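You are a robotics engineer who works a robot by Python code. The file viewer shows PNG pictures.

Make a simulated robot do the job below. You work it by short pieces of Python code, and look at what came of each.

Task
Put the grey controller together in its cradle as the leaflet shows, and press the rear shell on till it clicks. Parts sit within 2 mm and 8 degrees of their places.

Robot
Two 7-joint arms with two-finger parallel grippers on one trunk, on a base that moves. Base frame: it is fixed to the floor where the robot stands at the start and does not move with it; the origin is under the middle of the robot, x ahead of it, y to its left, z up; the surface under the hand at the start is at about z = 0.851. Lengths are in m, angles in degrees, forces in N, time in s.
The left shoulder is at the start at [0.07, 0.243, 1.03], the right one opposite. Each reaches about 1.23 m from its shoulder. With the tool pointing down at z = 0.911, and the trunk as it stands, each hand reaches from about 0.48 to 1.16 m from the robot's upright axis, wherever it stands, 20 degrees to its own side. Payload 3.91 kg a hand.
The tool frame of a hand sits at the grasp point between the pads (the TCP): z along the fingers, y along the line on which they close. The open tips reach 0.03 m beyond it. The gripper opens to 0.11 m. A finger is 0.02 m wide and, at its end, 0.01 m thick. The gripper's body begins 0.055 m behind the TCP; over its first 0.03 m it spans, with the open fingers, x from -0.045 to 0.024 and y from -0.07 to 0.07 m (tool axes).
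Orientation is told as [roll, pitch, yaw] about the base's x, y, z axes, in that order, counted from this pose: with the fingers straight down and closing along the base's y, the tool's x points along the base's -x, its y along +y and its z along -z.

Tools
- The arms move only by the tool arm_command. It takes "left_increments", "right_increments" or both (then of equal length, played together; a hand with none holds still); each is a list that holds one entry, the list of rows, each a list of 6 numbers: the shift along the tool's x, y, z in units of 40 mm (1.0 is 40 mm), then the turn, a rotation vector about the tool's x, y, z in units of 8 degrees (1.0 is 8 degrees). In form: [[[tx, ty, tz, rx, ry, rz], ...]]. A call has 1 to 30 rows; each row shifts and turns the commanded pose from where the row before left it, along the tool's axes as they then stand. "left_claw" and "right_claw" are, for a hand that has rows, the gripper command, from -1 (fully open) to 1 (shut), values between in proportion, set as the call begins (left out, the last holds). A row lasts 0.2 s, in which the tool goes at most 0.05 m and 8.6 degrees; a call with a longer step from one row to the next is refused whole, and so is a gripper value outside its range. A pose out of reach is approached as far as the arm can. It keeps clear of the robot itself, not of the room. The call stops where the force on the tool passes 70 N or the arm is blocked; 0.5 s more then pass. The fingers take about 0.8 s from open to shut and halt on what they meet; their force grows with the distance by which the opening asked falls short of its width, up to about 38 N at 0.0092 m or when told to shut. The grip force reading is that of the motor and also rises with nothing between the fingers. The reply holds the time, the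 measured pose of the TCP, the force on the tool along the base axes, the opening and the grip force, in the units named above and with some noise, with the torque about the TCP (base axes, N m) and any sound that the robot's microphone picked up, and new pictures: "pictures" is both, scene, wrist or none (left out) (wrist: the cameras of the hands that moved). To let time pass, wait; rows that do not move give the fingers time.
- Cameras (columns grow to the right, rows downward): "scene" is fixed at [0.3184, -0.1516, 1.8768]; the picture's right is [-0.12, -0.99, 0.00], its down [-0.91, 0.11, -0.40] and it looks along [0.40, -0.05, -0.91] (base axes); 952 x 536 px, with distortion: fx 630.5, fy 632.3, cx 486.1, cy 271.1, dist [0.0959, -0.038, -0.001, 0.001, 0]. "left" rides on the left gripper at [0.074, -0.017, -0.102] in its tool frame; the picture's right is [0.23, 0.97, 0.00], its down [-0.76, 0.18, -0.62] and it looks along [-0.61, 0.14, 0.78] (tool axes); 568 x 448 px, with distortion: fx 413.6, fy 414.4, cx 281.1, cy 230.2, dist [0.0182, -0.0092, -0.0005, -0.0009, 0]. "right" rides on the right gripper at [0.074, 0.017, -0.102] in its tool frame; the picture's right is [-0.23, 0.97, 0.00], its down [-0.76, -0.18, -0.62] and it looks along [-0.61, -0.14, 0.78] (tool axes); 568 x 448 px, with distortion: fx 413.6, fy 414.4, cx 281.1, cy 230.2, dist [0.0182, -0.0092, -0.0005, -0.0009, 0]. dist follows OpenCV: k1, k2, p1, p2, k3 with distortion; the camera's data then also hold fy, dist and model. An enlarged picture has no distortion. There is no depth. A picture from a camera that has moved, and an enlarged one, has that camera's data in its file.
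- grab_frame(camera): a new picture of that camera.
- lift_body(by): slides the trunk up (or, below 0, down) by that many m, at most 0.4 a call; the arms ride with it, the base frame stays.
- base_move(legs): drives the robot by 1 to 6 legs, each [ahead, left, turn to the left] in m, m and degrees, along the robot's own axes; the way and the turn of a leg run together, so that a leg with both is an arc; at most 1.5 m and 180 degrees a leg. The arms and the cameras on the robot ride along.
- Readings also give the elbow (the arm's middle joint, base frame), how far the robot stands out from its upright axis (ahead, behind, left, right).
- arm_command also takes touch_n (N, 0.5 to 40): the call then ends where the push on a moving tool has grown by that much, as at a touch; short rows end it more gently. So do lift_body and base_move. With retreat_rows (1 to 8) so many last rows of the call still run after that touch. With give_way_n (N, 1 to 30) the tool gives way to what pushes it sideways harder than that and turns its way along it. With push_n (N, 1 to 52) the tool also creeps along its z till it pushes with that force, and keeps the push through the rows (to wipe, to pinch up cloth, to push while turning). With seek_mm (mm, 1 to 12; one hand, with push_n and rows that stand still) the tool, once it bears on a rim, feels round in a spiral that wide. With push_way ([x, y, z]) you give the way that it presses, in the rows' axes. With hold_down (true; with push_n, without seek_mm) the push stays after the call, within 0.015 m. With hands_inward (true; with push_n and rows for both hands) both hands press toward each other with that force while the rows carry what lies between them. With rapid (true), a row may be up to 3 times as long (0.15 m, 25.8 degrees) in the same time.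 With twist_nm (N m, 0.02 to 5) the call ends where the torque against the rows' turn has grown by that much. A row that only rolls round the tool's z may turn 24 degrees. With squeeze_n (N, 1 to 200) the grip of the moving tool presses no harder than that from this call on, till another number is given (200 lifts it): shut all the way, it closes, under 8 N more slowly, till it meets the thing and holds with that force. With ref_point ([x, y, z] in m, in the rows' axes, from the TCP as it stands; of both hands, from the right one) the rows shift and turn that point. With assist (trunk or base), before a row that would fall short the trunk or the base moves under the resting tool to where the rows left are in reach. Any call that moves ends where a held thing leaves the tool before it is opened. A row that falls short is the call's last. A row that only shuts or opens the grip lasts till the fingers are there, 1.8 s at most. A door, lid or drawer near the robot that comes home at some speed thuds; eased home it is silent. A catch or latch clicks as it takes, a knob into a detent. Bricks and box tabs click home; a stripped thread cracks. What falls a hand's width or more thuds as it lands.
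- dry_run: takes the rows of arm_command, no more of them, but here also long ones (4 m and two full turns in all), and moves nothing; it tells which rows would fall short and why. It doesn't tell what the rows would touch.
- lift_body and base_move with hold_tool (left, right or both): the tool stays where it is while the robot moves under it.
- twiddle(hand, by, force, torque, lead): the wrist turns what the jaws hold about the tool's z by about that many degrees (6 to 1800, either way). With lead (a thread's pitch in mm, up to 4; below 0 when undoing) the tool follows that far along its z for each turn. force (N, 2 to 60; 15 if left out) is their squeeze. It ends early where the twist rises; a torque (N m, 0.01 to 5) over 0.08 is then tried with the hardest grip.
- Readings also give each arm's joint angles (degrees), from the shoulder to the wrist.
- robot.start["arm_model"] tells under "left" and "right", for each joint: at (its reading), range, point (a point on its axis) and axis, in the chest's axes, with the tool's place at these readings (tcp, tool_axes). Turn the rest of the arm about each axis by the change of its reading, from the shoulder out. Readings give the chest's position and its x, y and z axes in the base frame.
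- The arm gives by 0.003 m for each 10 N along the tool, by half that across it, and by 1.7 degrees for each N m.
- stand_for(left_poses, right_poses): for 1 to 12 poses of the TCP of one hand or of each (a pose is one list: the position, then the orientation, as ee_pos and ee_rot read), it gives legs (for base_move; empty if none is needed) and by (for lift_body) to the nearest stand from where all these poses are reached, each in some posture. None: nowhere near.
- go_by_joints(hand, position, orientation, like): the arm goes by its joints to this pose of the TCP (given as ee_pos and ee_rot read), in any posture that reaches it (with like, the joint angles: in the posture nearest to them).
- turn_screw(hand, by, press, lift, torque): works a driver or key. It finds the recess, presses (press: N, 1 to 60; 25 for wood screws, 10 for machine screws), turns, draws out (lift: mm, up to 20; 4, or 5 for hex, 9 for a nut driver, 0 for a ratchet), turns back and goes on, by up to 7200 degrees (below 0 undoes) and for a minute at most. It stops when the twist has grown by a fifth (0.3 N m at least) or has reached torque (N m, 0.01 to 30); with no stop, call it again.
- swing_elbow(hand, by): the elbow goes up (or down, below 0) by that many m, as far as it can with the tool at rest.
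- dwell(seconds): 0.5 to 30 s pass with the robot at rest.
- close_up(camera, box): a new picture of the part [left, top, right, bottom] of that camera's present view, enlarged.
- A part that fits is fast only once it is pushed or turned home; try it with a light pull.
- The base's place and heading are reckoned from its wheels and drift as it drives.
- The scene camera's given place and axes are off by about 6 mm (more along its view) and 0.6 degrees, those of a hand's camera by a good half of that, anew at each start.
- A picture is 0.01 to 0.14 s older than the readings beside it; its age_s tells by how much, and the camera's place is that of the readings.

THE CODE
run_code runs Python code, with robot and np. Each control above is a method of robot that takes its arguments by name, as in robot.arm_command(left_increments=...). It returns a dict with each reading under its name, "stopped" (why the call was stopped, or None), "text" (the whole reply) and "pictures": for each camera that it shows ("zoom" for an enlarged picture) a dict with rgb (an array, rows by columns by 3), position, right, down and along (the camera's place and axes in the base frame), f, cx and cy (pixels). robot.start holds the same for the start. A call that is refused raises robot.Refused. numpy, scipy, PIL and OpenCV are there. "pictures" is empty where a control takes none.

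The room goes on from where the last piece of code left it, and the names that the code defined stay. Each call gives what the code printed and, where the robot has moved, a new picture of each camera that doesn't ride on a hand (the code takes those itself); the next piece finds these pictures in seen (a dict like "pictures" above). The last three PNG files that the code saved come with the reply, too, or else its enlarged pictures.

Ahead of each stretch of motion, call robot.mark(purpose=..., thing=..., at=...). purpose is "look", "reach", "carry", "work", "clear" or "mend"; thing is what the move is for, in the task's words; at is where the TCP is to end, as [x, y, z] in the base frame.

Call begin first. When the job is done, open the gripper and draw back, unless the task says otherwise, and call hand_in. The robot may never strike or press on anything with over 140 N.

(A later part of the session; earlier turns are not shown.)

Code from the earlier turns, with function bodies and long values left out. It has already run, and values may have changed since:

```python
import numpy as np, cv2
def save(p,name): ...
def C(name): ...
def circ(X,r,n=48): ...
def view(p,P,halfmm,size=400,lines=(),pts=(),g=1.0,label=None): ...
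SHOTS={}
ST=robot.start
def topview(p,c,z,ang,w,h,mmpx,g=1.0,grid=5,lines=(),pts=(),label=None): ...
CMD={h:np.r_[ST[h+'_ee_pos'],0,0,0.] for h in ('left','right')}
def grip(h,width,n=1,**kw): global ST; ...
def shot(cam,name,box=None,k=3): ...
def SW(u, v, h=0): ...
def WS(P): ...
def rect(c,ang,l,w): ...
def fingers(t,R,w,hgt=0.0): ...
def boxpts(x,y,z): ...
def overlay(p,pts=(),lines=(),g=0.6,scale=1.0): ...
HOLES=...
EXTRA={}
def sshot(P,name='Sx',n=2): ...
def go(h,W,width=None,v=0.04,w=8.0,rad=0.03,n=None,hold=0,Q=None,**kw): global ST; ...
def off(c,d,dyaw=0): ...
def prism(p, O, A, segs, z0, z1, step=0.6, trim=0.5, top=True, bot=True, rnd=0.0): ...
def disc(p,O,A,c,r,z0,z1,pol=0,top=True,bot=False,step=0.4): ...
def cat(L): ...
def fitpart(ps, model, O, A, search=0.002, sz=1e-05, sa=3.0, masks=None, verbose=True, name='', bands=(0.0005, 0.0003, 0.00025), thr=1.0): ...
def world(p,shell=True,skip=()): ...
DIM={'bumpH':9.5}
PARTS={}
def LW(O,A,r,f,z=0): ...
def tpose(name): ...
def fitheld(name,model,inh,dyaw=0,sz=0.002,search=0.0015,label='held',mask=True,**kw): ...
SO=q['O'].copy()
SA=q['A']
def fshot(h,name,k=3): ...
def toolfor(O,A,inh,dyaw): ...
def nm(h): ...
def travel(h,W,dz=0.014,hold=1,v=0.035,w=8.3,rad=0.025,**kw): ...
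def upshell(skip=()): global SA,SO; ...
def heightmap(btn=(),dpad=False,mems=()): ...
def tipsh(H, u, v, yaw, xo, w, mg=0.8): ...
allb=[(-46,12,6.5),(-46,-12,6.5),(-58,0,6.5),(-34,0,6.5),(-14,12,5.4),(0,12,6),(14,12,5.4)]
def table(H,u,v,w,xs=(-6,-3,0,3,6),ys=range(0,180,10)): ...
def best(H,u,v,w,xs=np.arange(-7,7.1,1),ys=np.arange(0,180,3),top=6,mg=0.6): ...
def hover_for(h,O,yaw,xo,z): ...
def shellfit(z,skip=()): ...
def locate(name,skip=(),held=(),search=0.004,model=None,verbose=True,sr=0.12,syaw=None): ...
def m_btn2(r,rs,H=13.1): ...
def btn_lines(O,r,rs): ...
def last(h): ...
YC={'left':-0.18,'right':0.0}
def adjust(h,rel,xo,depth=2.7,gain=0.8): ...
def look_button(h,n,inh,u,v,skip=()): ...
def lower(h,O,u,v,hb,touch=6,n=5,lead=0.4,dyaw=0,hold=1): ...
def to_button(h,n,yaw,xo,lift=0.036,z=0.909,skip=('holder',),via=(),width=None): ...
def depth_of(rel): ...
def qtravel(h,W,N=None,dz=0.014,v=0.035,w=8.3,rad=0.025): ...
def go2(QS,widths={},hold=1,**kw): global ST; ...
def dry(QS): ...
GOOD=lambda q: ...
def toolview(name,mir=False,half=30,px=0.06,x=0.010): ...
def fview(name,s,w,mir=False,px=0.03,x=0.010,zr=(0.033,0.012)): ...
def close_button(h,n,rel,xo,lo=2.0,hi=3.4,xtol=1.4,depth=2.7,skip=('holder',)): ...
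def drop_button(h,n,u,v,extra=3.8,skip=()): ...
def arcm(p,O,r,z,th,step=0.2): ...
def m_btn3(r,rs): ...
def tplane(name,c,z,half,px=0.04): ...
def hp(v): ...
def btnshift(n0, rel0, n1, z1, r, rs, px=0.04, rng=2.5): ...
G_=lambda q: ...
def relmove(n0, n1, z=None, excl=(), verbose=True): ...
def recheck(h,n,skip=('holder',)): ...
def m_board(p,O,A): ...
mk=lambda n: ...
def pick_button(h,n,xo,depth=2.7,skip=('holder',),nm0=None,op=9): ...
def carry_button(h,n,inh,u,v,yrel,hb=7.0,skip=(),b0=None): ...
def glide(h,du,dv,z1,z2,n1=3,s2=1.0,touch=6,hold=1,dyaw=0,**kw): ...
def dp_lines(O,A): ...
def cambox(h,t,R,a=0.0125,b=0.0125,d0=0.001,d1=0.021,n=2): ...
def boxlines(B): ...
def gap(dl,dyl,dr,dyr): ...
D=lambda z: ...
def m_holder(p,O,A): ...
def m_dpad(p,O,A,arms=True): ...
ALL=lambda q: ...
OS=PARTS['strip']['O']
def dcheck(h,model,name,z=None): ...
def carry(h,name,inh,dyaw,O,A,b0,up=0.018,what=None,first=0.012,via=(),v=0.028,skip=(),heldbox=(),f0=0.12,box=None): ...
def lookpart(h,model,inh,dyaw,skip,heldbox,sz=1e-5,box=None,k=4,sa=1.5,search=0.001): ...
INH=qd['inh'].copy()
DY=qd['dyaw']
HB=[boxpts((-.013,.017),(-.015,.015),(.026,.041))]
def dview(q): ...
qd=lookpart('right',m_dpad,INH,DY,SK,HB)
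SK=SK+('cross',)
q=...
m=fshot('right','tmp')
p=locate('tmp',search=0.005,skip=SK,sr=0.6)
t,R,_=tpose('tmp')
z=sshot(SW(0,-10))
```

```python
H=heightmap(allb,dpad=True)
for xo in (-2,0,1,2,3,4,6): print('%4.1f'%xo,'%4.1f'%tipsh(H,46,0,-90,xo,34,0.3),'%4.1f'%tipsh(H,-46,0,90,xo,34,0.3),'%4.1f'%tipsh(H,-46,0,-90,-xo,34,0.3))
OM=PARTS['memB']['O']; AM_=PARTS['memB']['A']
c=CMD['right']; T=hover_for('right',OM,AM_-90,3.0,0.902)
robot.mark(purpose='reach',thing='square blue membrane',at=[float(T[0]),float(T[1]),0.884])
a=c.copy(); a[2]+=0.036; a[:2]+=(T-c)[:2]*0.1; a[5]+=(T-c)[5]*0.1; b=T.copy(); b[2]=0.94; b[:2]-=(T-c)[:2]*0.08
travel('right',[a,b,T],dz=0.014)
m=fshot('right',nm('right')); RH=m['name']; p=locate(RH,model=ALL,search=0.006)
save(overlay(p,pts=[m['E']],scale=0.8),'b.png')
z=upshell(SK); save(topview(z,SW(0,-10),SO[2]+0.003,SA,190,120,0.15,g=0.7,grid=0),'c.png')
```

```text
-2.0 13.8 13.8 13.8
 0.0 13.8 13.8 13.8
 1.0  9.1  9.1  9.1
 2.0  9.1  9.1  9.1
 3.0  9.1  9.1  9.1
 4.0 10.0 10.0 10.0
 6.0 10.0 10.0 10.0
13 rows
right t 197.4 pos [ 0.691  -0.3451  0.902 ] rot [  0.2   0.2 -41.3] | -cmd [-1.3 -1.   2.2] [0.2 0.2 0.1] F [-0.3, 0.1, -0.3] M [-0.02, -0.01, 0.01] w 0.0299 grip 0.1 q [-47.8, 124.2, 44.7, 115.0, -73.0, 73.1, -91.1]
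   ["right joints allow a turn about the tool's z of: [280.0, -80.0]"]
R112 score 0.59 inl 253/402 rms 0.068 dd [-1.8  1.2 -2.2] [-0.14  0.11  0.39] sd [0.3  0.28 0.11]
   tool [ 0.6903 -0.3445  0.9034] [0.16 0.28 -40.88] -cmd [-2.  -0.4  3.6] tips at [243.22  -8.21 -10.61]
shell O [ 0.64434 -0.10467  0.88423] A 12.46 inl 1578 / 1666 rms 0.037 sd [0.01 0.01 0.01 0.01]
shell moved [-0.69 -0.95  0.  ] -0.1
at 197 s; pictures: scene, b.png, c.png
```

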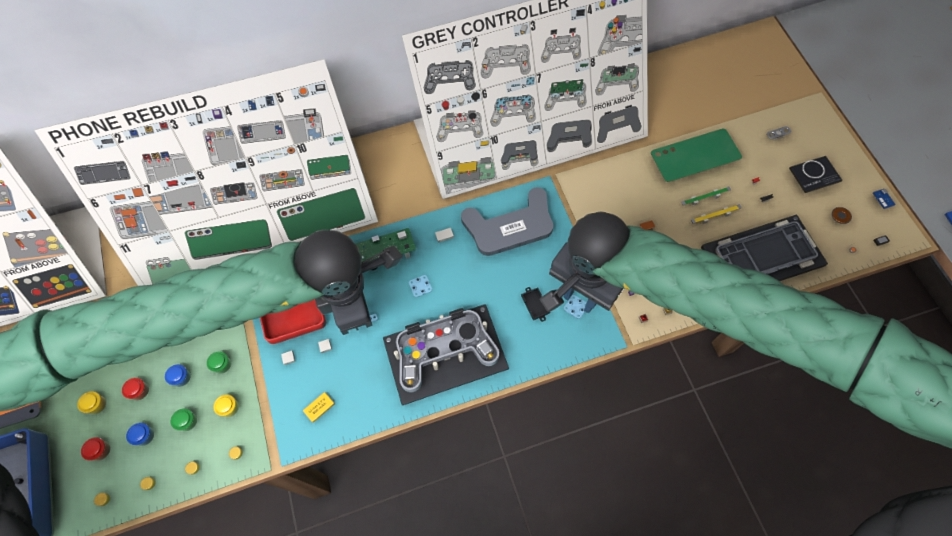

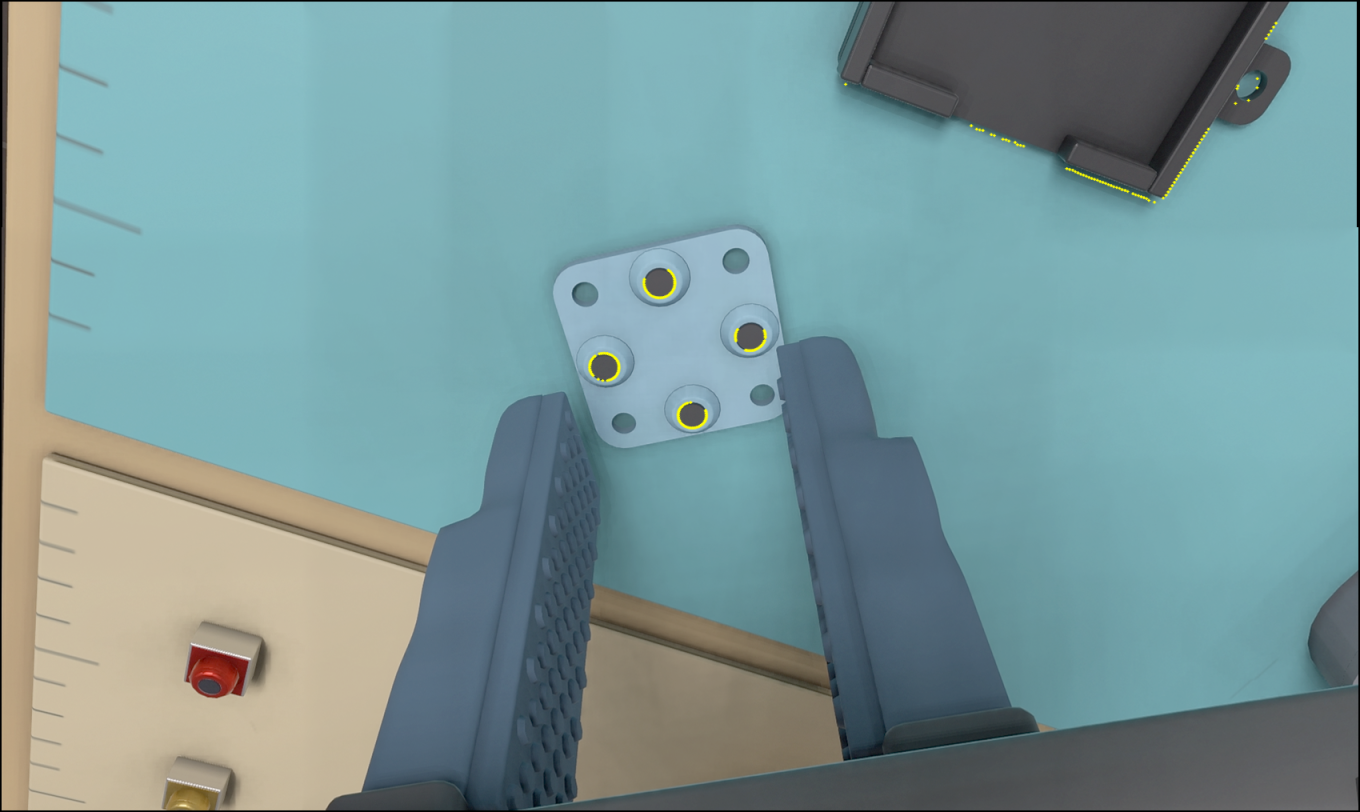

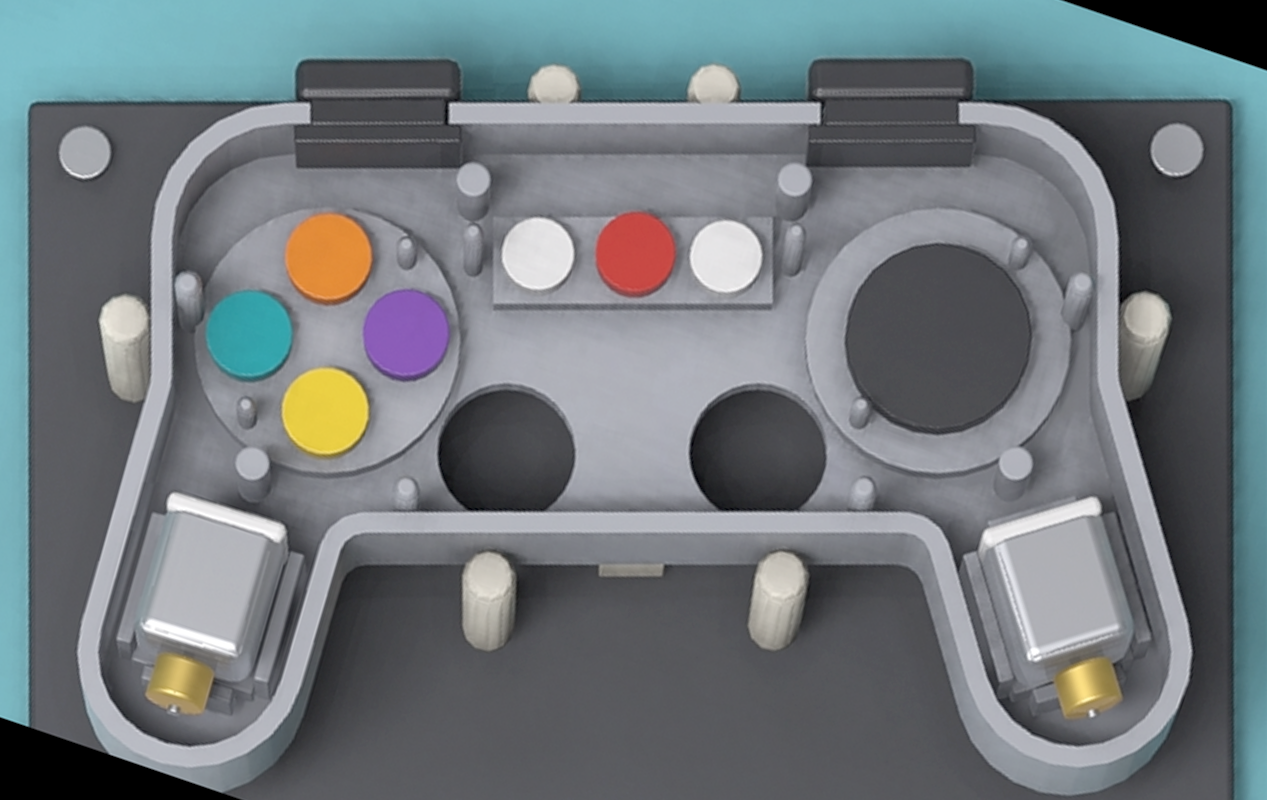

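```python
src='''
def outl(p,O,A,a,b,r,H,step=0.5):
    sg=[((-a+r,-b),(a-r,-b)),((a,-b+r),(a,b-r)),((a-r,b),(-a+r,b)),((-a,b-r),(-a,-b+r))]
    return prism(p,O,A,sg,0,H,step,0.3,bot=False)
def m_strip2(p,O,A):
    L=[]
    for c in ((14,0),(-14,0),(0,0)): L+=disc(p,O,A,c,2.42,0,DIM['memdot'],1,step=0.25)
    for s in (-1,1): L+=disc(p,O,A,(24*s,0),2.02,0,2,0,step=0.25)
    return cat(L+outl(p,O,A,28,6,3,2))
def m_mem2(p,O,A):
    L=[]
    for c in ((12,0),(-12,0),(0,12),(0,-12)): L+=disc(p,O,A,c,2.42,0,DIM['memdot'],1,step=0.25)
    for c in ((12,12),(-12,12),(12,-12),(-12,-12)): L+=disc(p,O,A,c,2.02,0,2,0,step=0.25)
    return cat(L+outl(p,O,A,17,17,5,2))
def mem_lines(O,A): return [circ(LW(O,A,a,b,2),0.002) for a in (-12,12) for b in (-12,12)]+[rect(O+[0,0,.002],A,34,34)]
def strip_lines(O,A): return [circ(LW(O,A,a,0,2),0.002) for a in (-24,24)]+[rect(O+[0,0,.002],A,12,56)]
def descend(h,d,dyaw=0,width=None,touch=4,prof=((.1,.04),(.4,.15),(.8,.35),(1,.62),(1,.87),(1,1)),hold=1):
    c=CMD[h].copy(); return go(h,None,Q=[off(c,np.array(d)*np.array([a,a,b]),dyaw*a) for a,b in prof],hold=hold,width=width,touch_n=touch)
'''
open('lib34.py','w').write(src); exec(src)
PARTS['strip']['model']=m_strip2; PARTS['memA']['model']=m_mem2; PARTS['memB']['model']=m_mem2
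p=locate(RH,model=ALL,search=0.004); qm=fitpart(p,m_mem2,OM,AM_,search=0.0005,name='memB',masks=[mk(RH)])
imR=view(p,OM,26,700,pts=[m_mem2(p,qm['O'],qm['A'])[0]],g=0.8)
qs=dcheck('left',m_strip2,'strip'); t,R,yaw=tpose(last('left'))
tg=toolfor(qs['O'],qs['A']+90,(0,YC['left'],29.9),0); d=tg[:3]-t; d[:2]*=0.7; print(d*1e3,tg[5]-yaw)
robot.mark(purpose='reach',thing='blue strip',at=[float(x) for x in tg[:3]])
descend('left',d,tg[5]-yaw,width=0.020)
qs=dcheck('left',m_strip2,'strip'); n_open=last('left')
save(np.hstack([imR,view(C(n_open),OS,34,700,lines=strip_lines(qs['O'],qs['A']),g=0.8)]),'a.png')
```

```text
R112 score 0.55 inl 747/769 rms 0.049 dd [-1.8  1.1 -1. ] [0.01 0.   0.04] sd [0.19 0.16 0.05]
   tool [ 0.6906 -0.3451  0.9024] [0.34 0.29 -41.24] -cmd [-1.8 -1.   2.6] tips at [244.49  -6.68 -11.65]
memB O [ 0.6871  -0.34161  0.8539 ] A 48.63 inl 600 / 610 rms 0.041 sd [0.01 0.01 0.01 0.04]
L113 score 0.44 inl 251/464 rms 0.046 dd [2.9 0.8 3.4] [ 0.24  0.09 -0.05] sd [0.26 0.27 0.16]
   tool [0.6986 0.0288 0.9132] [-0.14 -0.01 102.29] -cmd [ 1.4 -0.1 -1.6] tips at [-118.65   81.83   -0.84]
strip O [0.69854 0.03041 0.86188] A 12.57 inl 322 / 376 rms 0.049 sd [0.01 0.02 0.01 0.04]
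   in hand [-1.55 -0.18 51.31] -89.73  shell [-120.2    82.07  -22.35] 0.1
[ -0.08674503   1.0955965  -21.41013672] 0.27147577184024385
7 rows
left t 199.1 pos [0.7001 0.0301 0.8907] rot [-1.000e-01  0.000e+00  1.024e+02] | -cmd [ 3.   0.  -2.7] [-0.1  0.  -0.4] F [0.5, -0.8, -0.4] M [0.01, -0.01, 0.04] w 0.0203 grip 0.0 q [98.0, 33.3, -93.3, 110.3, -83.9, 88.4, -0.9]
   ["left joints allow a turn about the tool's z of: [170.0, -170.0]"]
L114 score 0.51 inl 457/588 rms 0.047 dd [2.7 0.3 0.7] [ 0.16  0.02 -0.05] sd [0.16 0.13 0.09]
   tool [0.6983 0.0287 0.8915] [-0.17 -0.03 102.30] -cmd [ 1.2 -1.3 -1.9] tips at [-118.61   81.57  -22.52]
strip O [0.69866 0.02997 0.86188] A 12.55 inl 400 / 480 rms 0.047 sd [0.01 0.01 0.01 0.03]
   in hand [-1.13 -0.52 29.64] -89.76  shell [-119.74   82.09  -22.35] 0.09
at 199 s; pictures: scene, a.png
```

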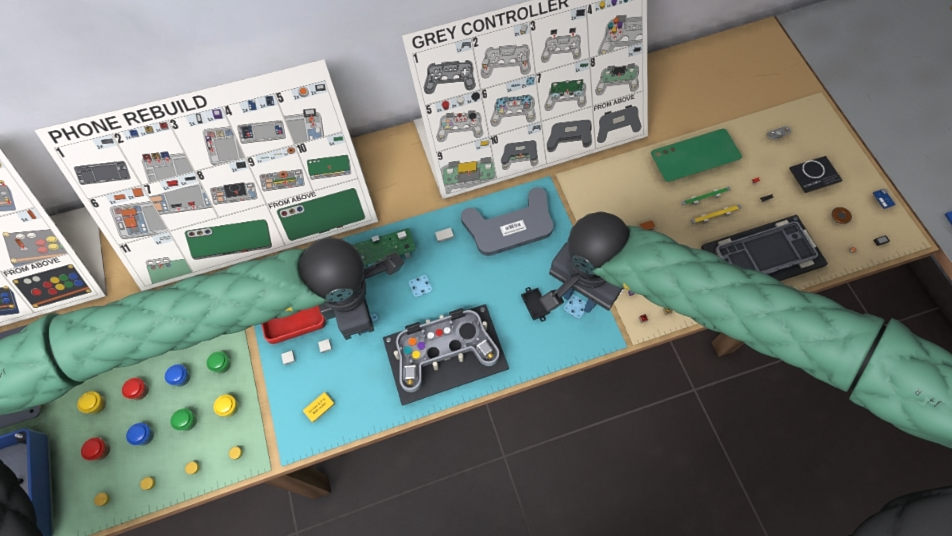

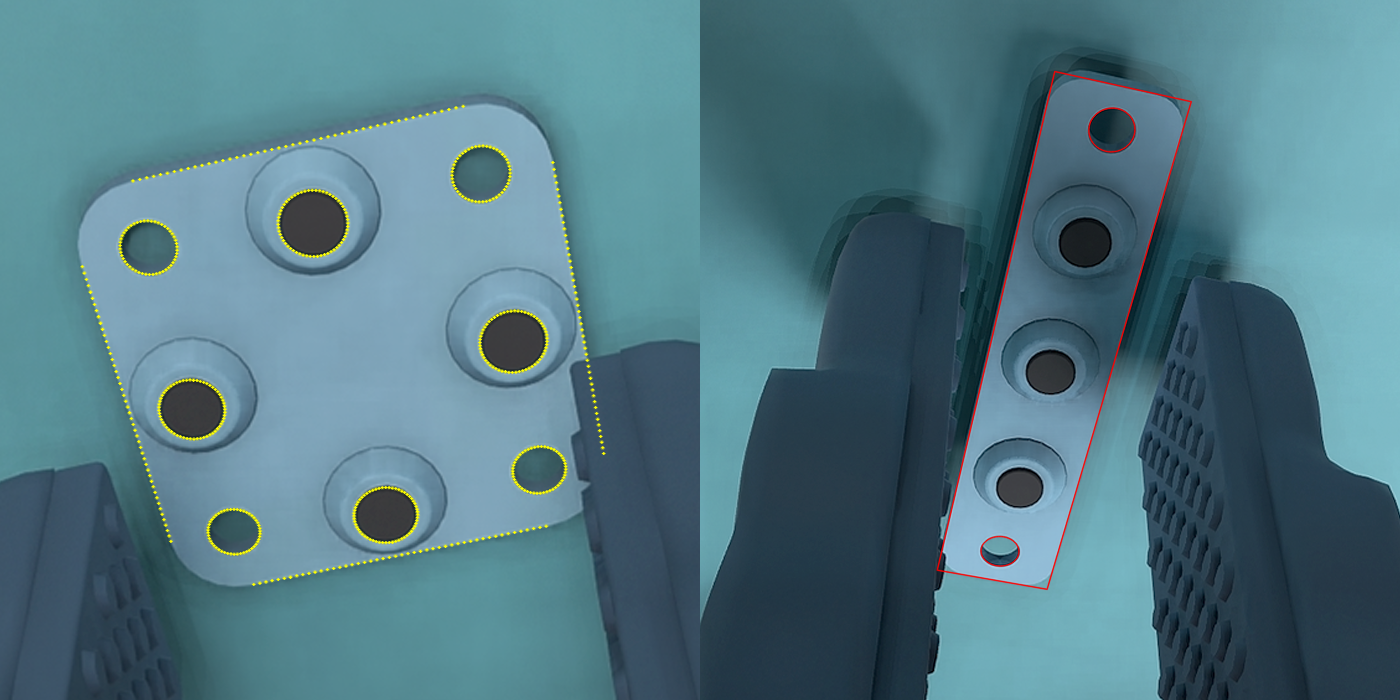

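```python
grip('left',0.0,squeeze_n=15)
m=fshot('left',nm('left')); p=locate(m['name'],model=lambda q:world(q,False,skip=('strip',)),search=0.003)
qs=fitheld(m['name'],m_strip2,qs['inh'],dyaw=qs['dyaw'],sz=0.002,sa=2,search=0.0015)
save(view(p,OS,34,800,lines=strip_lines(qs['O'],qs['A']),g=0.8),'a.png')
```

```text
left t 200.6 pos [0.6997 0.0298 0.8912] rot [ -0.4   0.  102.9] | -cmd [ 2.6 -0.3 -2.2] [-0.4  0.   0.1] F [-0.8, -1.2, 1.4] M [-0.03, 0.03, 0.03] w 0.0107 grip 14.9 q [98.1, 33.4, -93.3, 110.3, -84.2, 88.4, -0.4]
   ["left joints allow a turn about the tool's z of: [170.0, -170.0]"]
L115 score 0.54 inl 13/74 rms 0.067 dd [ 3.3  0.4 -2.6] [-0.01  0.02  0.  ] sd [0.37 0.38 0.53]
   tool [0.6996 0.0275 0.8939] [-0.47 0.13 102.86] -cmd [ 2.5 -2.6  0.5] tips at [-117.02   82.72  -20.16]
held O [0.69941 0.02843 0.86378] A 13.13 inl 211 / 284 rms 0.058 sd [0.04 0.07 0.15 0.07]
   in hand [-1.07  0.22 30.1 ] -89.73  shell [-118.08   82.49  -20.46] 0.67
at 201 s; pictures: scene, a.png
```

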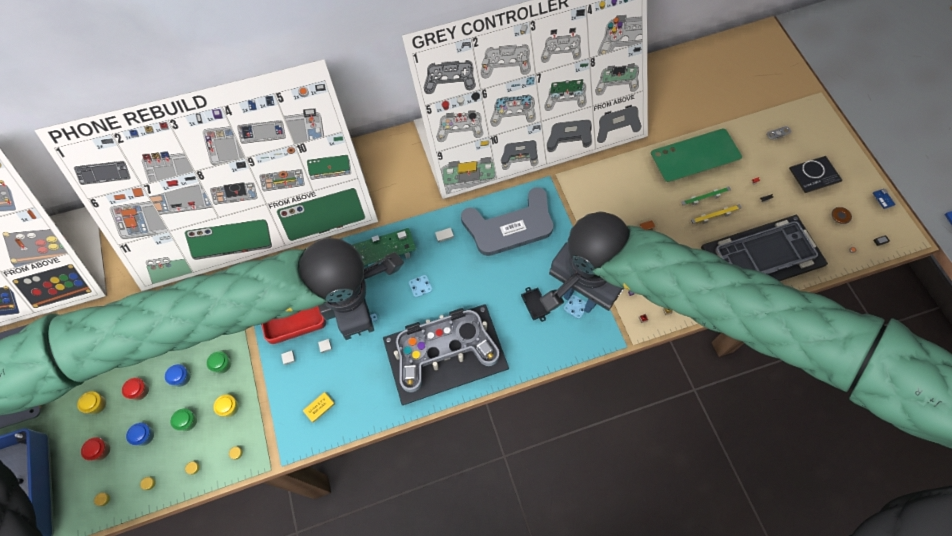

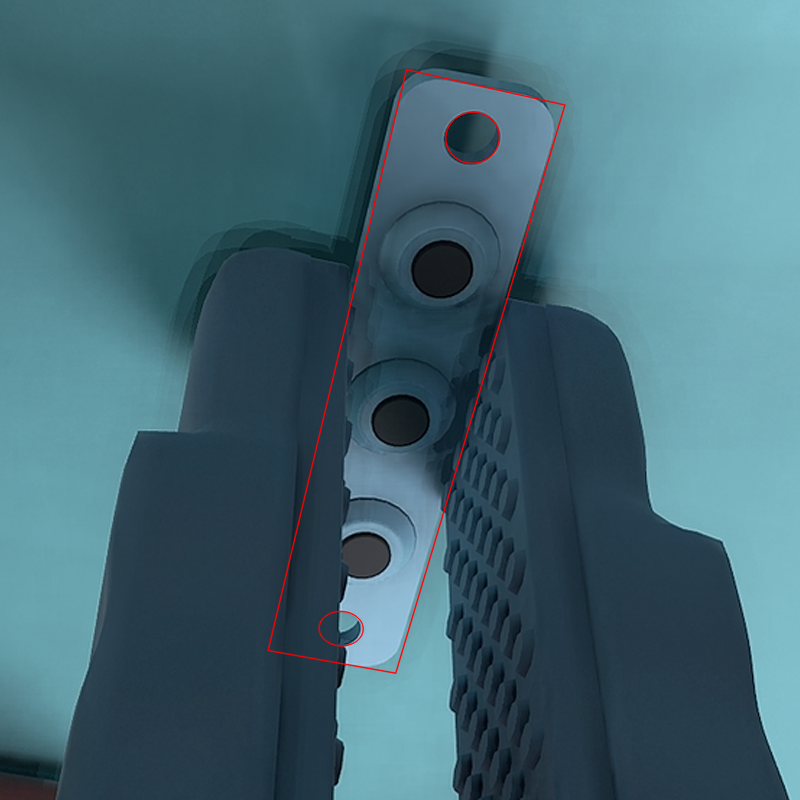

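```python
INH=qs['inh'].copy(); DY=qs['dyaw']; HB=[boxpts((-.031,.028),(-.007,.007),(.025,.031))]
carry('left','strip',INH,DY,SW(0,12,21),SA,np.array([0.0015,-0.0008,-0.003]),what='blue strip onto its pins')
qs=lookpart('left',m_strip2,INH,DY,SK,HB,sz=0.001,box=[60,0,520,260])
def sview(q,h='left',lines=strip_lines,pins=((-24,12,12.5),(24,12,12.5)),half=38):
    t,R,_=tpose(last(h))
    return view(C(last(h)),q['O'],half,950,lines=lines(q['O'],q['A'])+[(circ(SW(*c),0.0008),(0,255,0)) for c in pins]+[(f,(0,255,255)) for f in fingers(t,R,ST[h+'_width'])],g=0.6)
save(sview(qs),'a.png')
```

```text
10 rows
left t 202.8 pos [ 0.6592 -0.1028  0.9358] rot [ -0.2   0.2 102. ] | -cmd [ 4.2 -0.5 -2.5] [-0.2  0.2 -0.2] F [0.2, -0.9, 0.1] M [0.0, 0.03, -0.01] w 0.0107 grip 15.0 q [100.9, 20.5, -90.9, 107.2, -80.1, 89.5, 8.5]
   ["left joints allow a turn about the tool's z of: [180.0, -200.0]"]
L116 score 0.55 inl 414/541 rms 0.047 dd [ 2.7 -0.4  0. ] [0.11 0.07 0.06] sd [0.22 0.18 0.08]
   tool [ 0.6572 -0.1027  0.9373] [-0.14 0.16 101.84] -cmd [ 2.2 -0.4 -1. ] tips at [ 0.93 13.07 23.31]
   part at [-0.13 12.86 23.01] yaw-SA 89.38
held O [ 0.65688 -0.10173  0.90724] A 12.09 inl 207 / 273 rms 0.059 sd [0.05 0.08 0.16 0.07]
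   in hand [-1.1   0.2  30.09] -89.75  shell [-0.17 12.88 23.01] -0.37
at 203 s; pictures: scene, a.png
```

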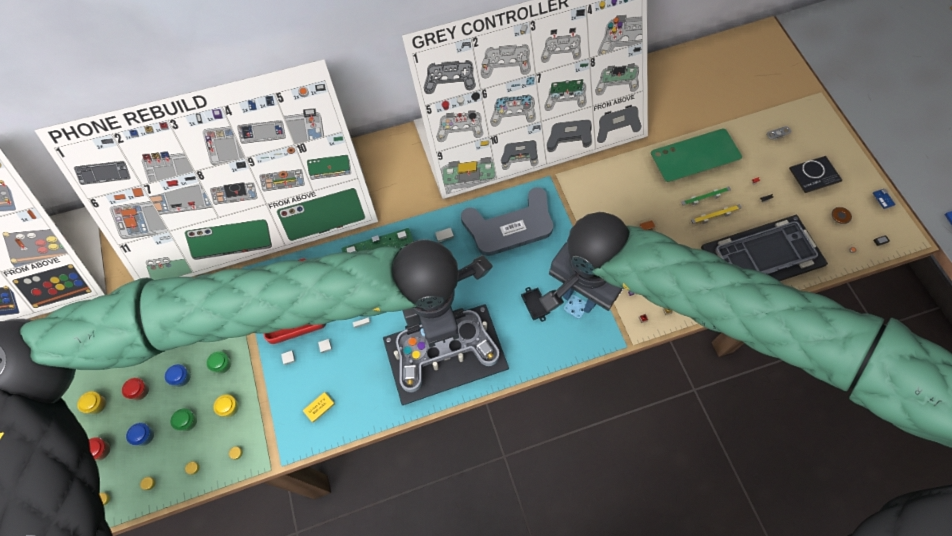

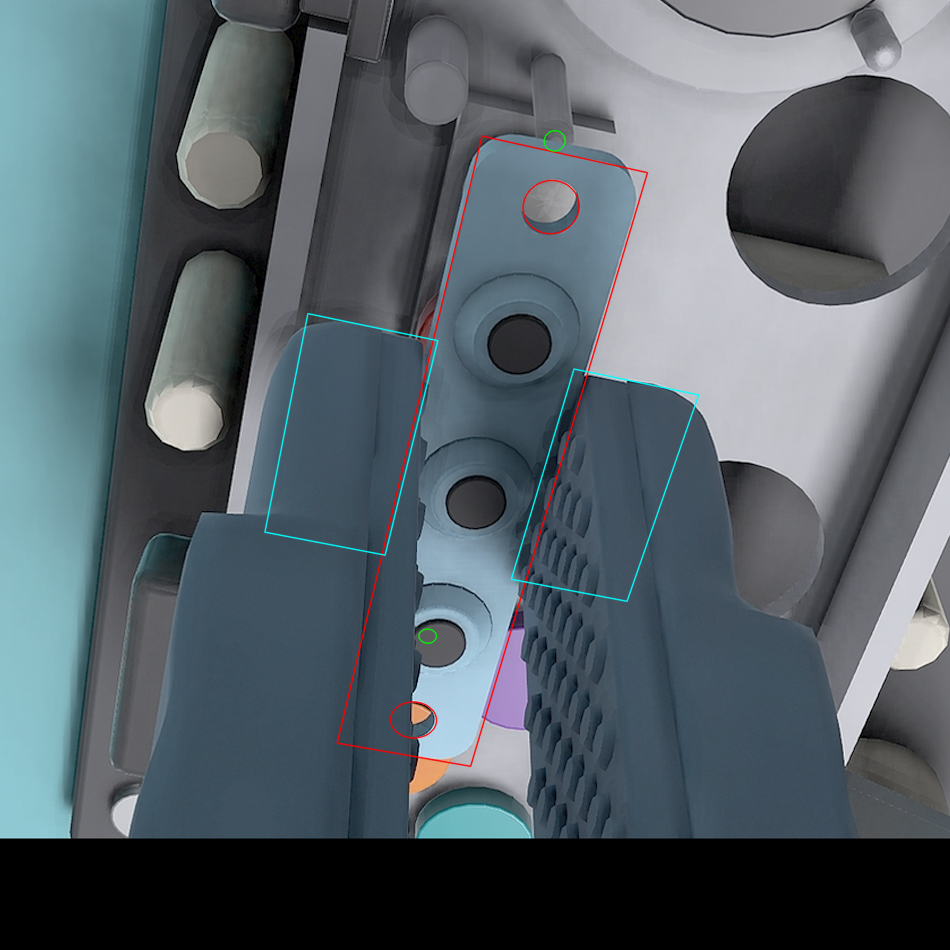

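```python
lower('left',qs['O'],-0.05,12.35,14.6,dyaw=0.35)
qs=lookpart('left',m_strip2,INH,DY,SK,HB,sz=0.0005,box=[60,0,520,260]); save(sview(qs),'a.png')
```

```text
6 rows
left t 204.2 pos [ 0.6569 -0.1023  0.9289] rot [-1.000e-01  1.000e-01  1.023e+02] | -cmd [ 2.4  0.2 -1. ] [-0.1  0.1 -0.2] F [0.1, -0.1, -0.2] M [-0.01, 0.03, 0.01] w 0.0107 grip 14.8 q [100.5, 20.5, -91.2, 107.3, -80.6, 89.2, 9.1]
   ["left joints allow a turn about the tool's z of: [180.0, -200.0]"]
L117 score 0.62 inl 403/525 rms 0.048 dd [ 1.8  0.3 -0.5] [-0.04  0.04 -0.05] sd [0.2  0.17 0.08]
   tool [ 0.6566 -0.1032  0.9299] [-0.09 0.04 102.33] -cmd [ 2.1 -0.7  0. ] tips at [ 1.2  12.31 15.89]
   part at [ 0.14 12.09 15.59] yaw-SA 89.87
held O [ 0.65623 -0.10225  0.89998] A 12.58 inl 203 / 276 rms 0.058 sd [0.04 0.07 0.15 0.07]
   in hand [-1.    0.18 29.95] -89.75  shell [ 0.21 12.13 15.74] 0.12
at 204 s; pictures: scene, a.png
```

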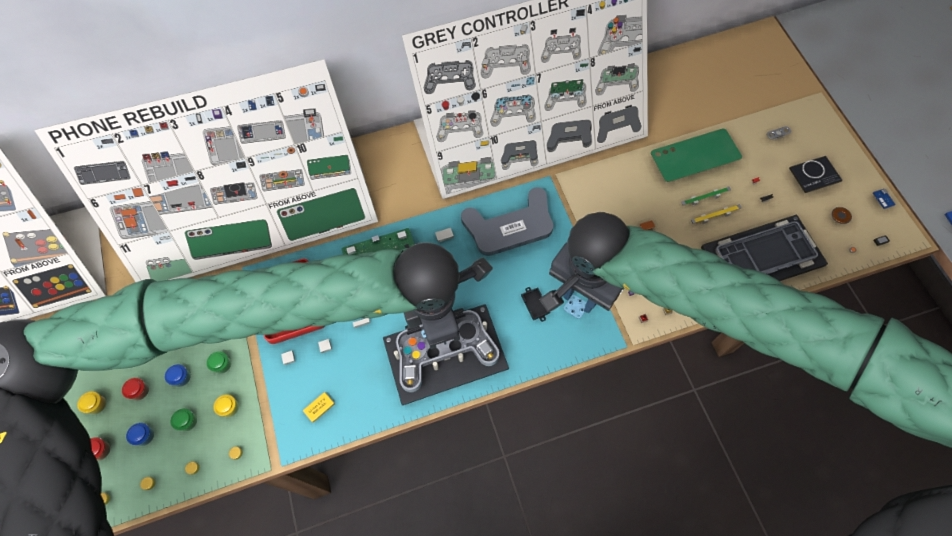

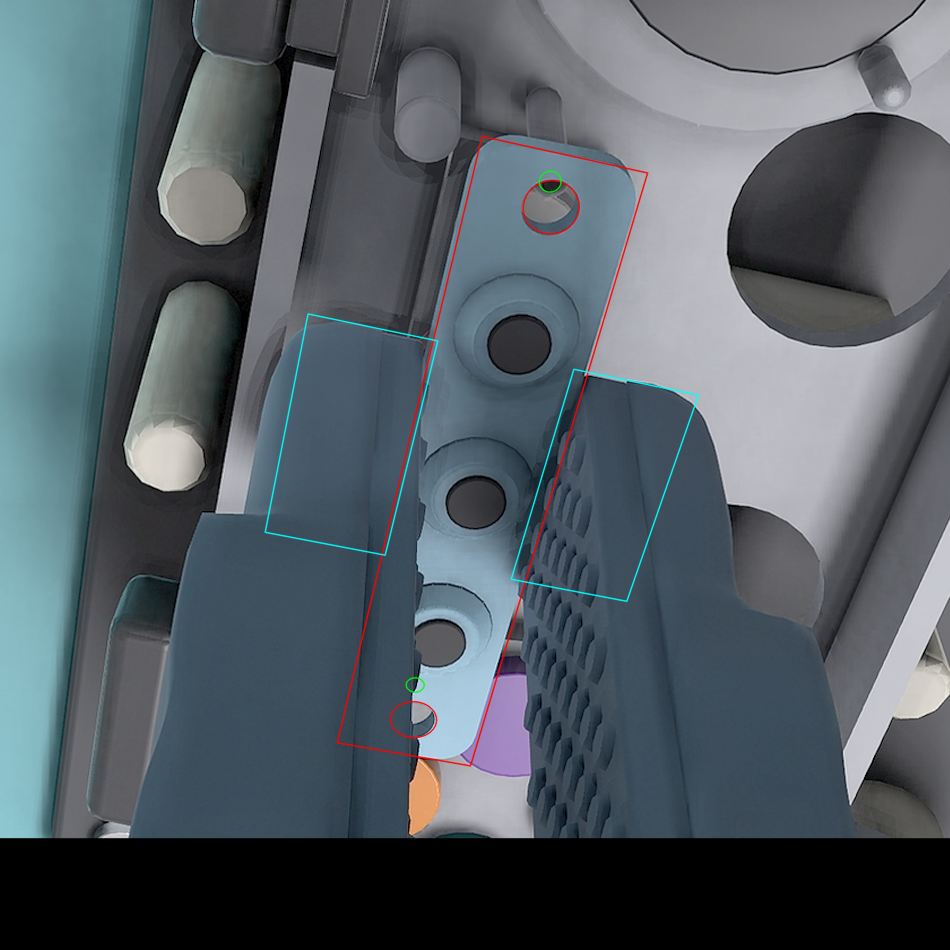

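```python
glide('left',0.0,0.0,2.4,2.6,n1=2,s2=0.9,touch=3)
qs=lookpart('left',m_strip2,INH,DY,SK,HB,sz=0.0005,box=[60,0,520,260]); save(sview(qs),'a.png')
```

```text
6 rows
left t 205.6 pos [ 0.6563 -0.1022  0.9242] rot [-1.000e-01  1.000e-01  1.023e+02] | -cmd [ 1.8  0.3 -0.7] [-0.1  0.1 -0.2] F [-0.4, 0.3, -0.3] M [0.02, 0.03, 0.0] w 0.0107 grip 15.3 q [100.2, 20.6, -91.5, 107.6, -81.0, 88.9, 9.2]
   ["left joints allow a turn about the tool's z of: [180.0, -200.0]"]
L118 score 0.52 inl 388/514 rms 0.047 dd [ 3.1 -0.4  0.7] [0.05 0.08 0.07] sd [0.2  0.16 0.08]
   tool [ 0.6561 -0.1023  0.9246] [-0.07 0.09 102.35] -cmd [ 1.6  0.2 -0.3] tips at [ 0.25 12.03 10.57]
   part at [-0.81 11.82 10.27] yaw-SA 89.89
held O [ 0.65575 -0.10135  0.89462] A 12.64 inl 204 / 279 rms 0.059 sd [0.04 0.07 0.15 0.07]
   in hand [-1.03  0.18 29.98] -89.71  shell [-0.77 11.86 10.39] 0.18
at 206 s; pictures: scene, a.png
```

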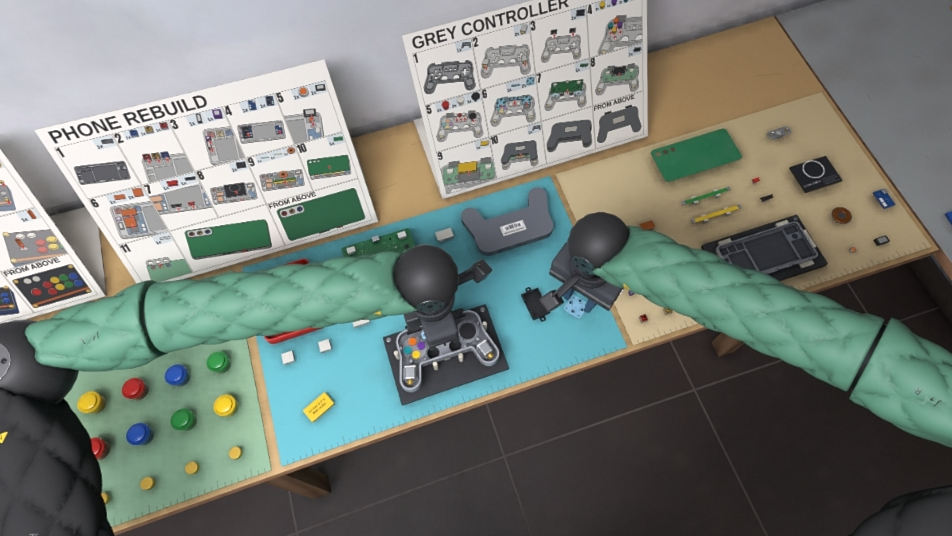

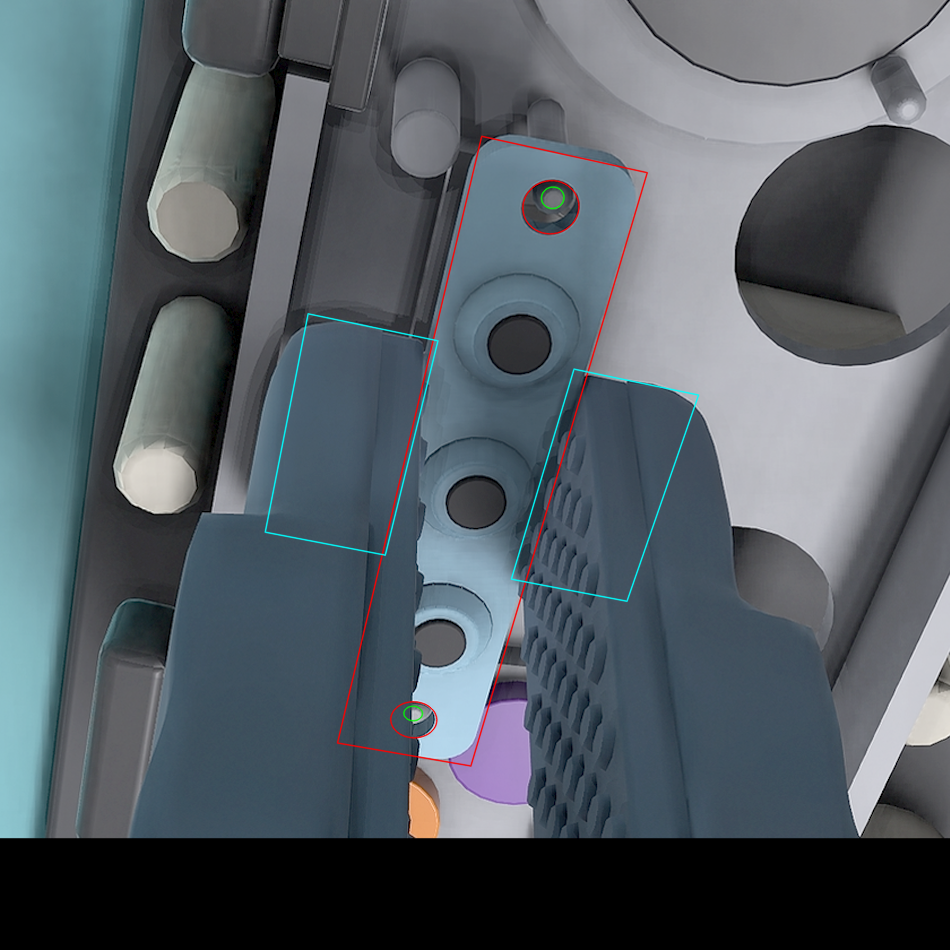

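```python
src='''
def release(h,extra,what,model,O,A,skip,heldbox,box=None,sz=0.002,squeeze=None):
    t,R,_=tpose(last(h)); robot.mark(purpose='clear',thing=what,at=[float(t[0]),float(t[1]),float(t[2]+0.03)])
    w=ST[h+'_width']+extra/1000; t0=ST['time']; grip(h,w,n=2); print('asked',round(w,4),'took',round(ST['time']-t0,2))
    m=shot(h,nm(h),box or [40,0,530,260],k=4); p=locate(m['name'],search=0.005,skip=skip,held=heldbox)
    q=fitpart(p,model,O,A,search=0.0015,sz=sz,sa=3,name=what,masks=[mk(m['name'])]); print('   at',WS(q['O']).round(2),round(q['A']-SA,2)); return q
'''
open('lib35.py','w').write(src); exec(src)
qs=release('left',5.5,'blue strip',m_strip2,SW(0,12,3),SA,SK,[boxpts((-.031,.028),(-.007,.007),(.03,.04))]); save(sview(qs),'a.png')
```

```text
left t 206.6 pos [ 0.6565 -0.102   0.9238] rot [-1.000e-01  0.000e+00  1.023e+02] | -cmd [ 2.   0.5 -1.1] [-0.1  0.  -0.2] F [-0.2, -0.5, -0.3] M [0.02, 0.03, 0.0] w 0.0159 grip 0.1 q [100.1, 20.6, -91.5, 107.5, -80.9, 89.0, 9.1]
   ["left joints allow a turn about the tool's z of: [180.0, -200.0]"]
asked 0.0162 took 1.0
L119 score 0.55 inl 383/486 rms 0.049 dd [ 2.2 -0.3  0.1] [-0.06  0.08 -0.08] sd [0.2  0.16 0.08]
   tool [ 0.6561 -0.1023  0.9242] [-0.11 -0.04 102.29] -cmd [ 1.6  0.2 -0.7] tips at [ 0.2  12.08 10.19]
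blue strip O [ 0.65611 -0.10168  0.88719] A 13.0 inl 369 / 418 rms 0.045 sd [0.03 0.05 0.1  0.04]
   at [-0.37 12.14  2.96] 0.54
at 207 s; pictures: scene, a.png
```

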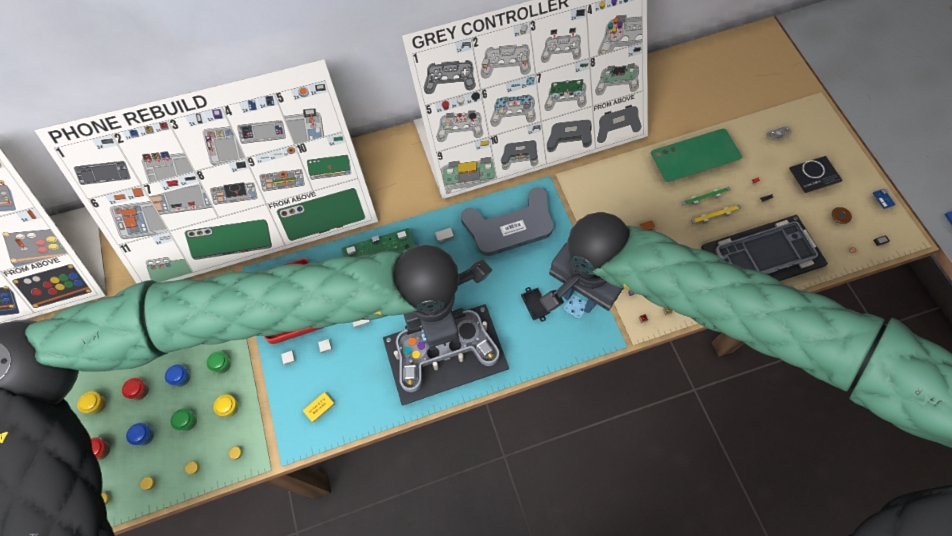

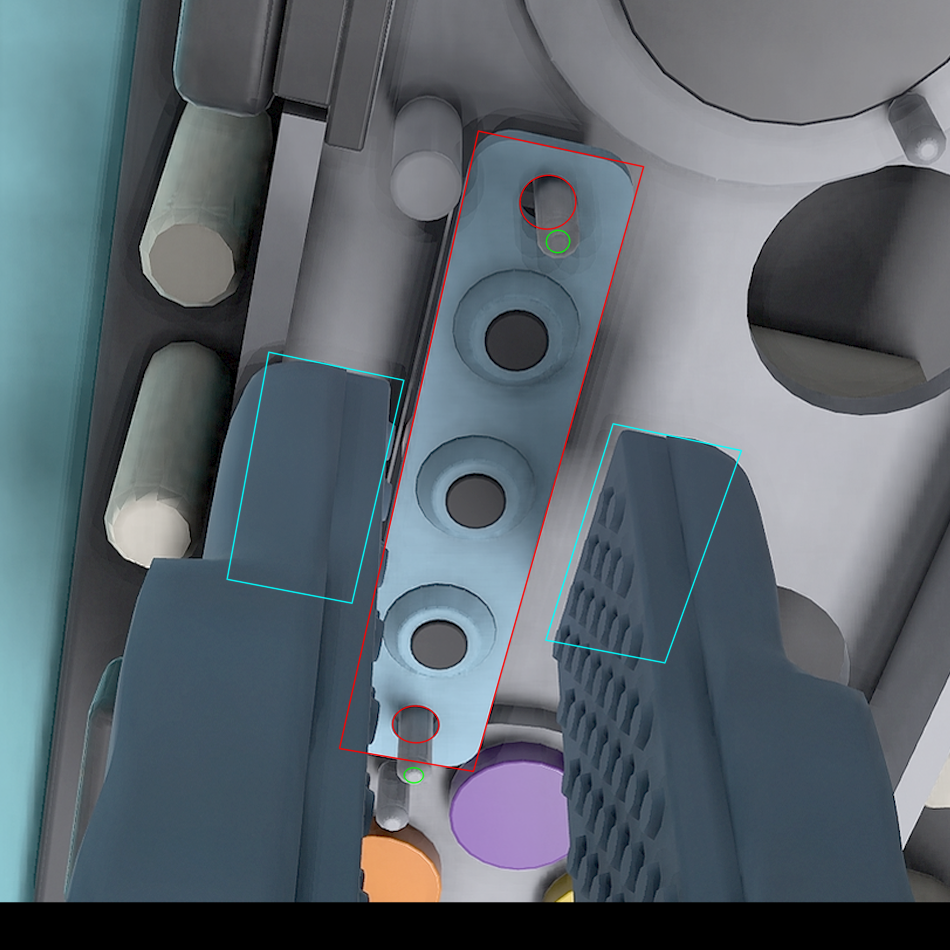

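```python
SK=SK+('sm',); print([k for k in EXTRA],[k for k in HOLES])
OA=PARTS['memA']['O']; AA=PARTS['memA']['A']
c=CMD['left']; T=hover_for('left',OA,AA+90,2.0,0.904)
robot.mark(purpose='reach',thing='square blue membrane',at=[float(T[0]),float(T[1]),0.884])
a=c.copy(); a[2]+=0.022; a[:2]+=(T-c)[:2]*0.25; b=T.copy(); b[2]=0.94; b[:2]-=(T-c)[:2]*0.12
travel('left',[a,b,T],dz=0.012,v=0.028)
qa=dcheck('left',m_mem2,'memA'); p=C(last('left'))
save(overlay(p,pts=[SHOTS[last('left')]['E']],scale=0.8),'b.png')
```

```text
['postBL', 'postBR', 'postFL', 'postFR', 'platL', 'platR'] ['hT', 'hB', 'hL', 'hR', 'sL', 'sM', 'sR', 'stickL', 'stickR']
11 rows
left t 209.0 pos [ 0.7552 -0.0722  0.9034] rot [ 0.000e+00 -1.000e-01  1.061e+02] | -cmd [ 0.7  1.7 -3.4] [ 0.  -0.1 -0.1] F [0.3, -0.3, 0.1] M [-0.02, -0.02, 0.0] w 0.0159 grip 0.0 q [98.3, 21.2, -93.0, 96.8, -82.8, 88.9, 1.3]
   ["left joints allow a turn about the tool's z of: [170.0, -170.0]"]
L120 score 0.51 inl 631/646 rms 0.044 dd [2.9 0.3 0.2] [ 0.13  0.2  -0.01] sd [0.1  0.11 0.04]
   tool [ 0.7545 -0.0728  0.9047] [0.07 -0.28 106.04] -cmd [-0.   1.1 -2.1] tips at [ -7.48 114.37  -9.38]
memA O [ 0.75655 -0.0748   0.8539 ] A 16.2 inl 444 / 453 rms 0.048 sd [0.01 0.01 0.01 0.05]
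   in hand [ 2.73 -1.5  50.74] -89.85  shell [ -4.95 116.01 -30.33] 3.74
at 209 s; pictures: scene, b.png
```

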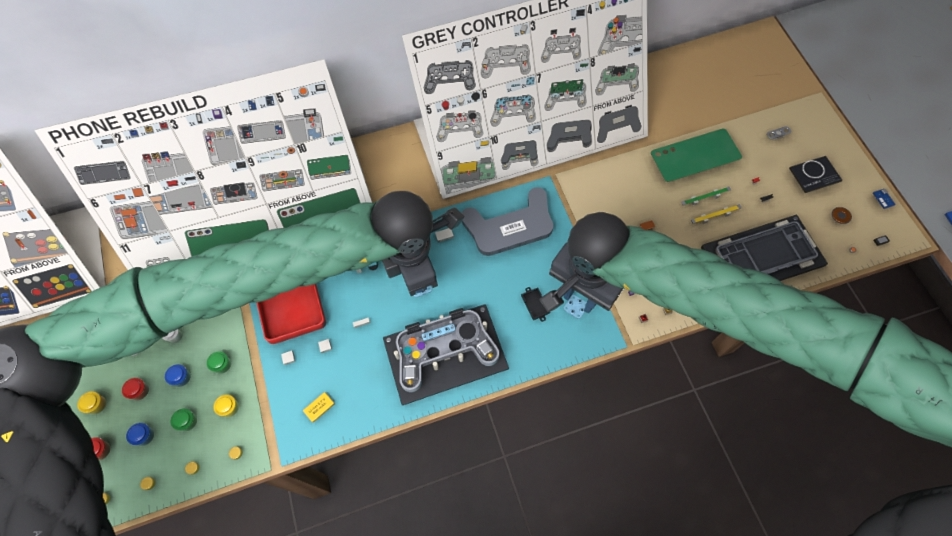

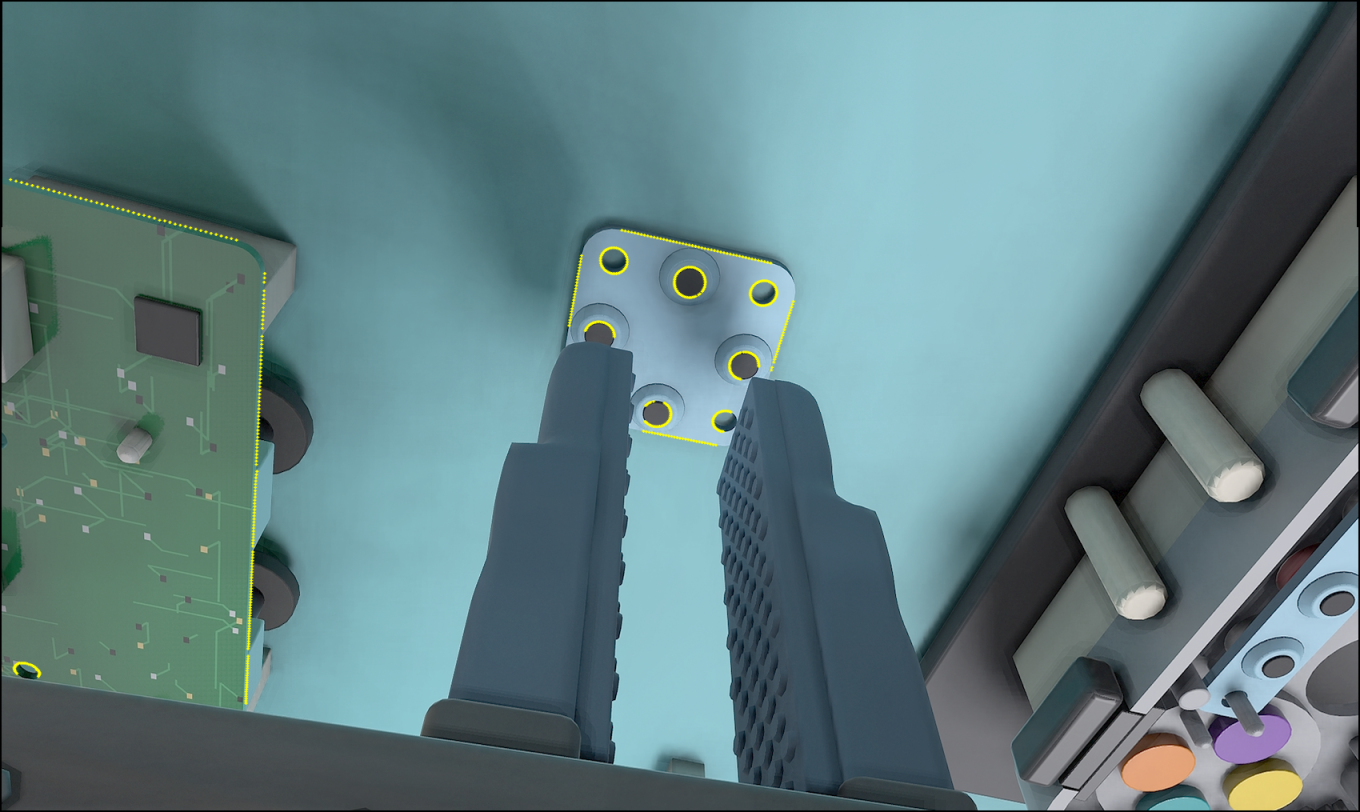

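```python
t,R,yaw=tpose(last('left')); tg=toolfor(qa['O'],qa['A']+90,(2.0,YC['left'],29.7),0); d=tg[:3]-t; d[:2]*=0.7; print(d*1e3,tg[5]-yaw)
descend('left',d,tg[5]-yaw,width=0.042,touch=2.5,prof=((.1,.04),(.4,.15),(.8,.35),(1,.6),(1,.8),(1,.92),(1,.97),(1,1)))
qa=dcheck('left',m_mem2,'memA'); n_open=last('left')
save(view(C(n_open),OA,36,800,lines=mem_lines(qa['O'],qa['A']),g=0.8),'a.png')
```

```text
[  0.99213894  -0.06133062 -21.05082716] 0.1534910394492357
9 rows
left t 211.4 pos [ 0.7573 -0.0744  0.8839] rot [-1.000e-01  2.000e-01  1.061e+02] | -cmd [ 1.8 -0.5 -1.8] [-0.1  0.2 -0.3] F [0.1, 0.0, 0.6] M [0.0, 0.02, -0.01] w 0.042 grip 0.2 q [97.1, 21.2, -93.6, 96.7, -84.2, 87.7, 1.4]
   ["left joints allow a turn about the tool's z of: [170.0, -170.0]"]
L121 score 0.47 inl 706/744 rms 0.039 dd [ 3.  -0.1  0.5] [0.04 0.09 0.07] sd [0.16 0.11 0.03]
   tool [ 0.7566 -0.0742  0.8848] [-0.04 0.11 105.99] -cmd [ 1.1 -0.3 -0.9] tips at [ -5.46 116.19 -29.22]
memA O [ 0.75655 -0.07479  0.8539 ] A 16.19 inl 587 / 620 rms 0.041 sd [0.01 0.01 0.01 0.04]
   in hand [ 0.49  0.21 30.92] -89.8  shell [ -4.96 116.01 -30.33] 3.73
at 211 s; pictures: scene, a.png
```

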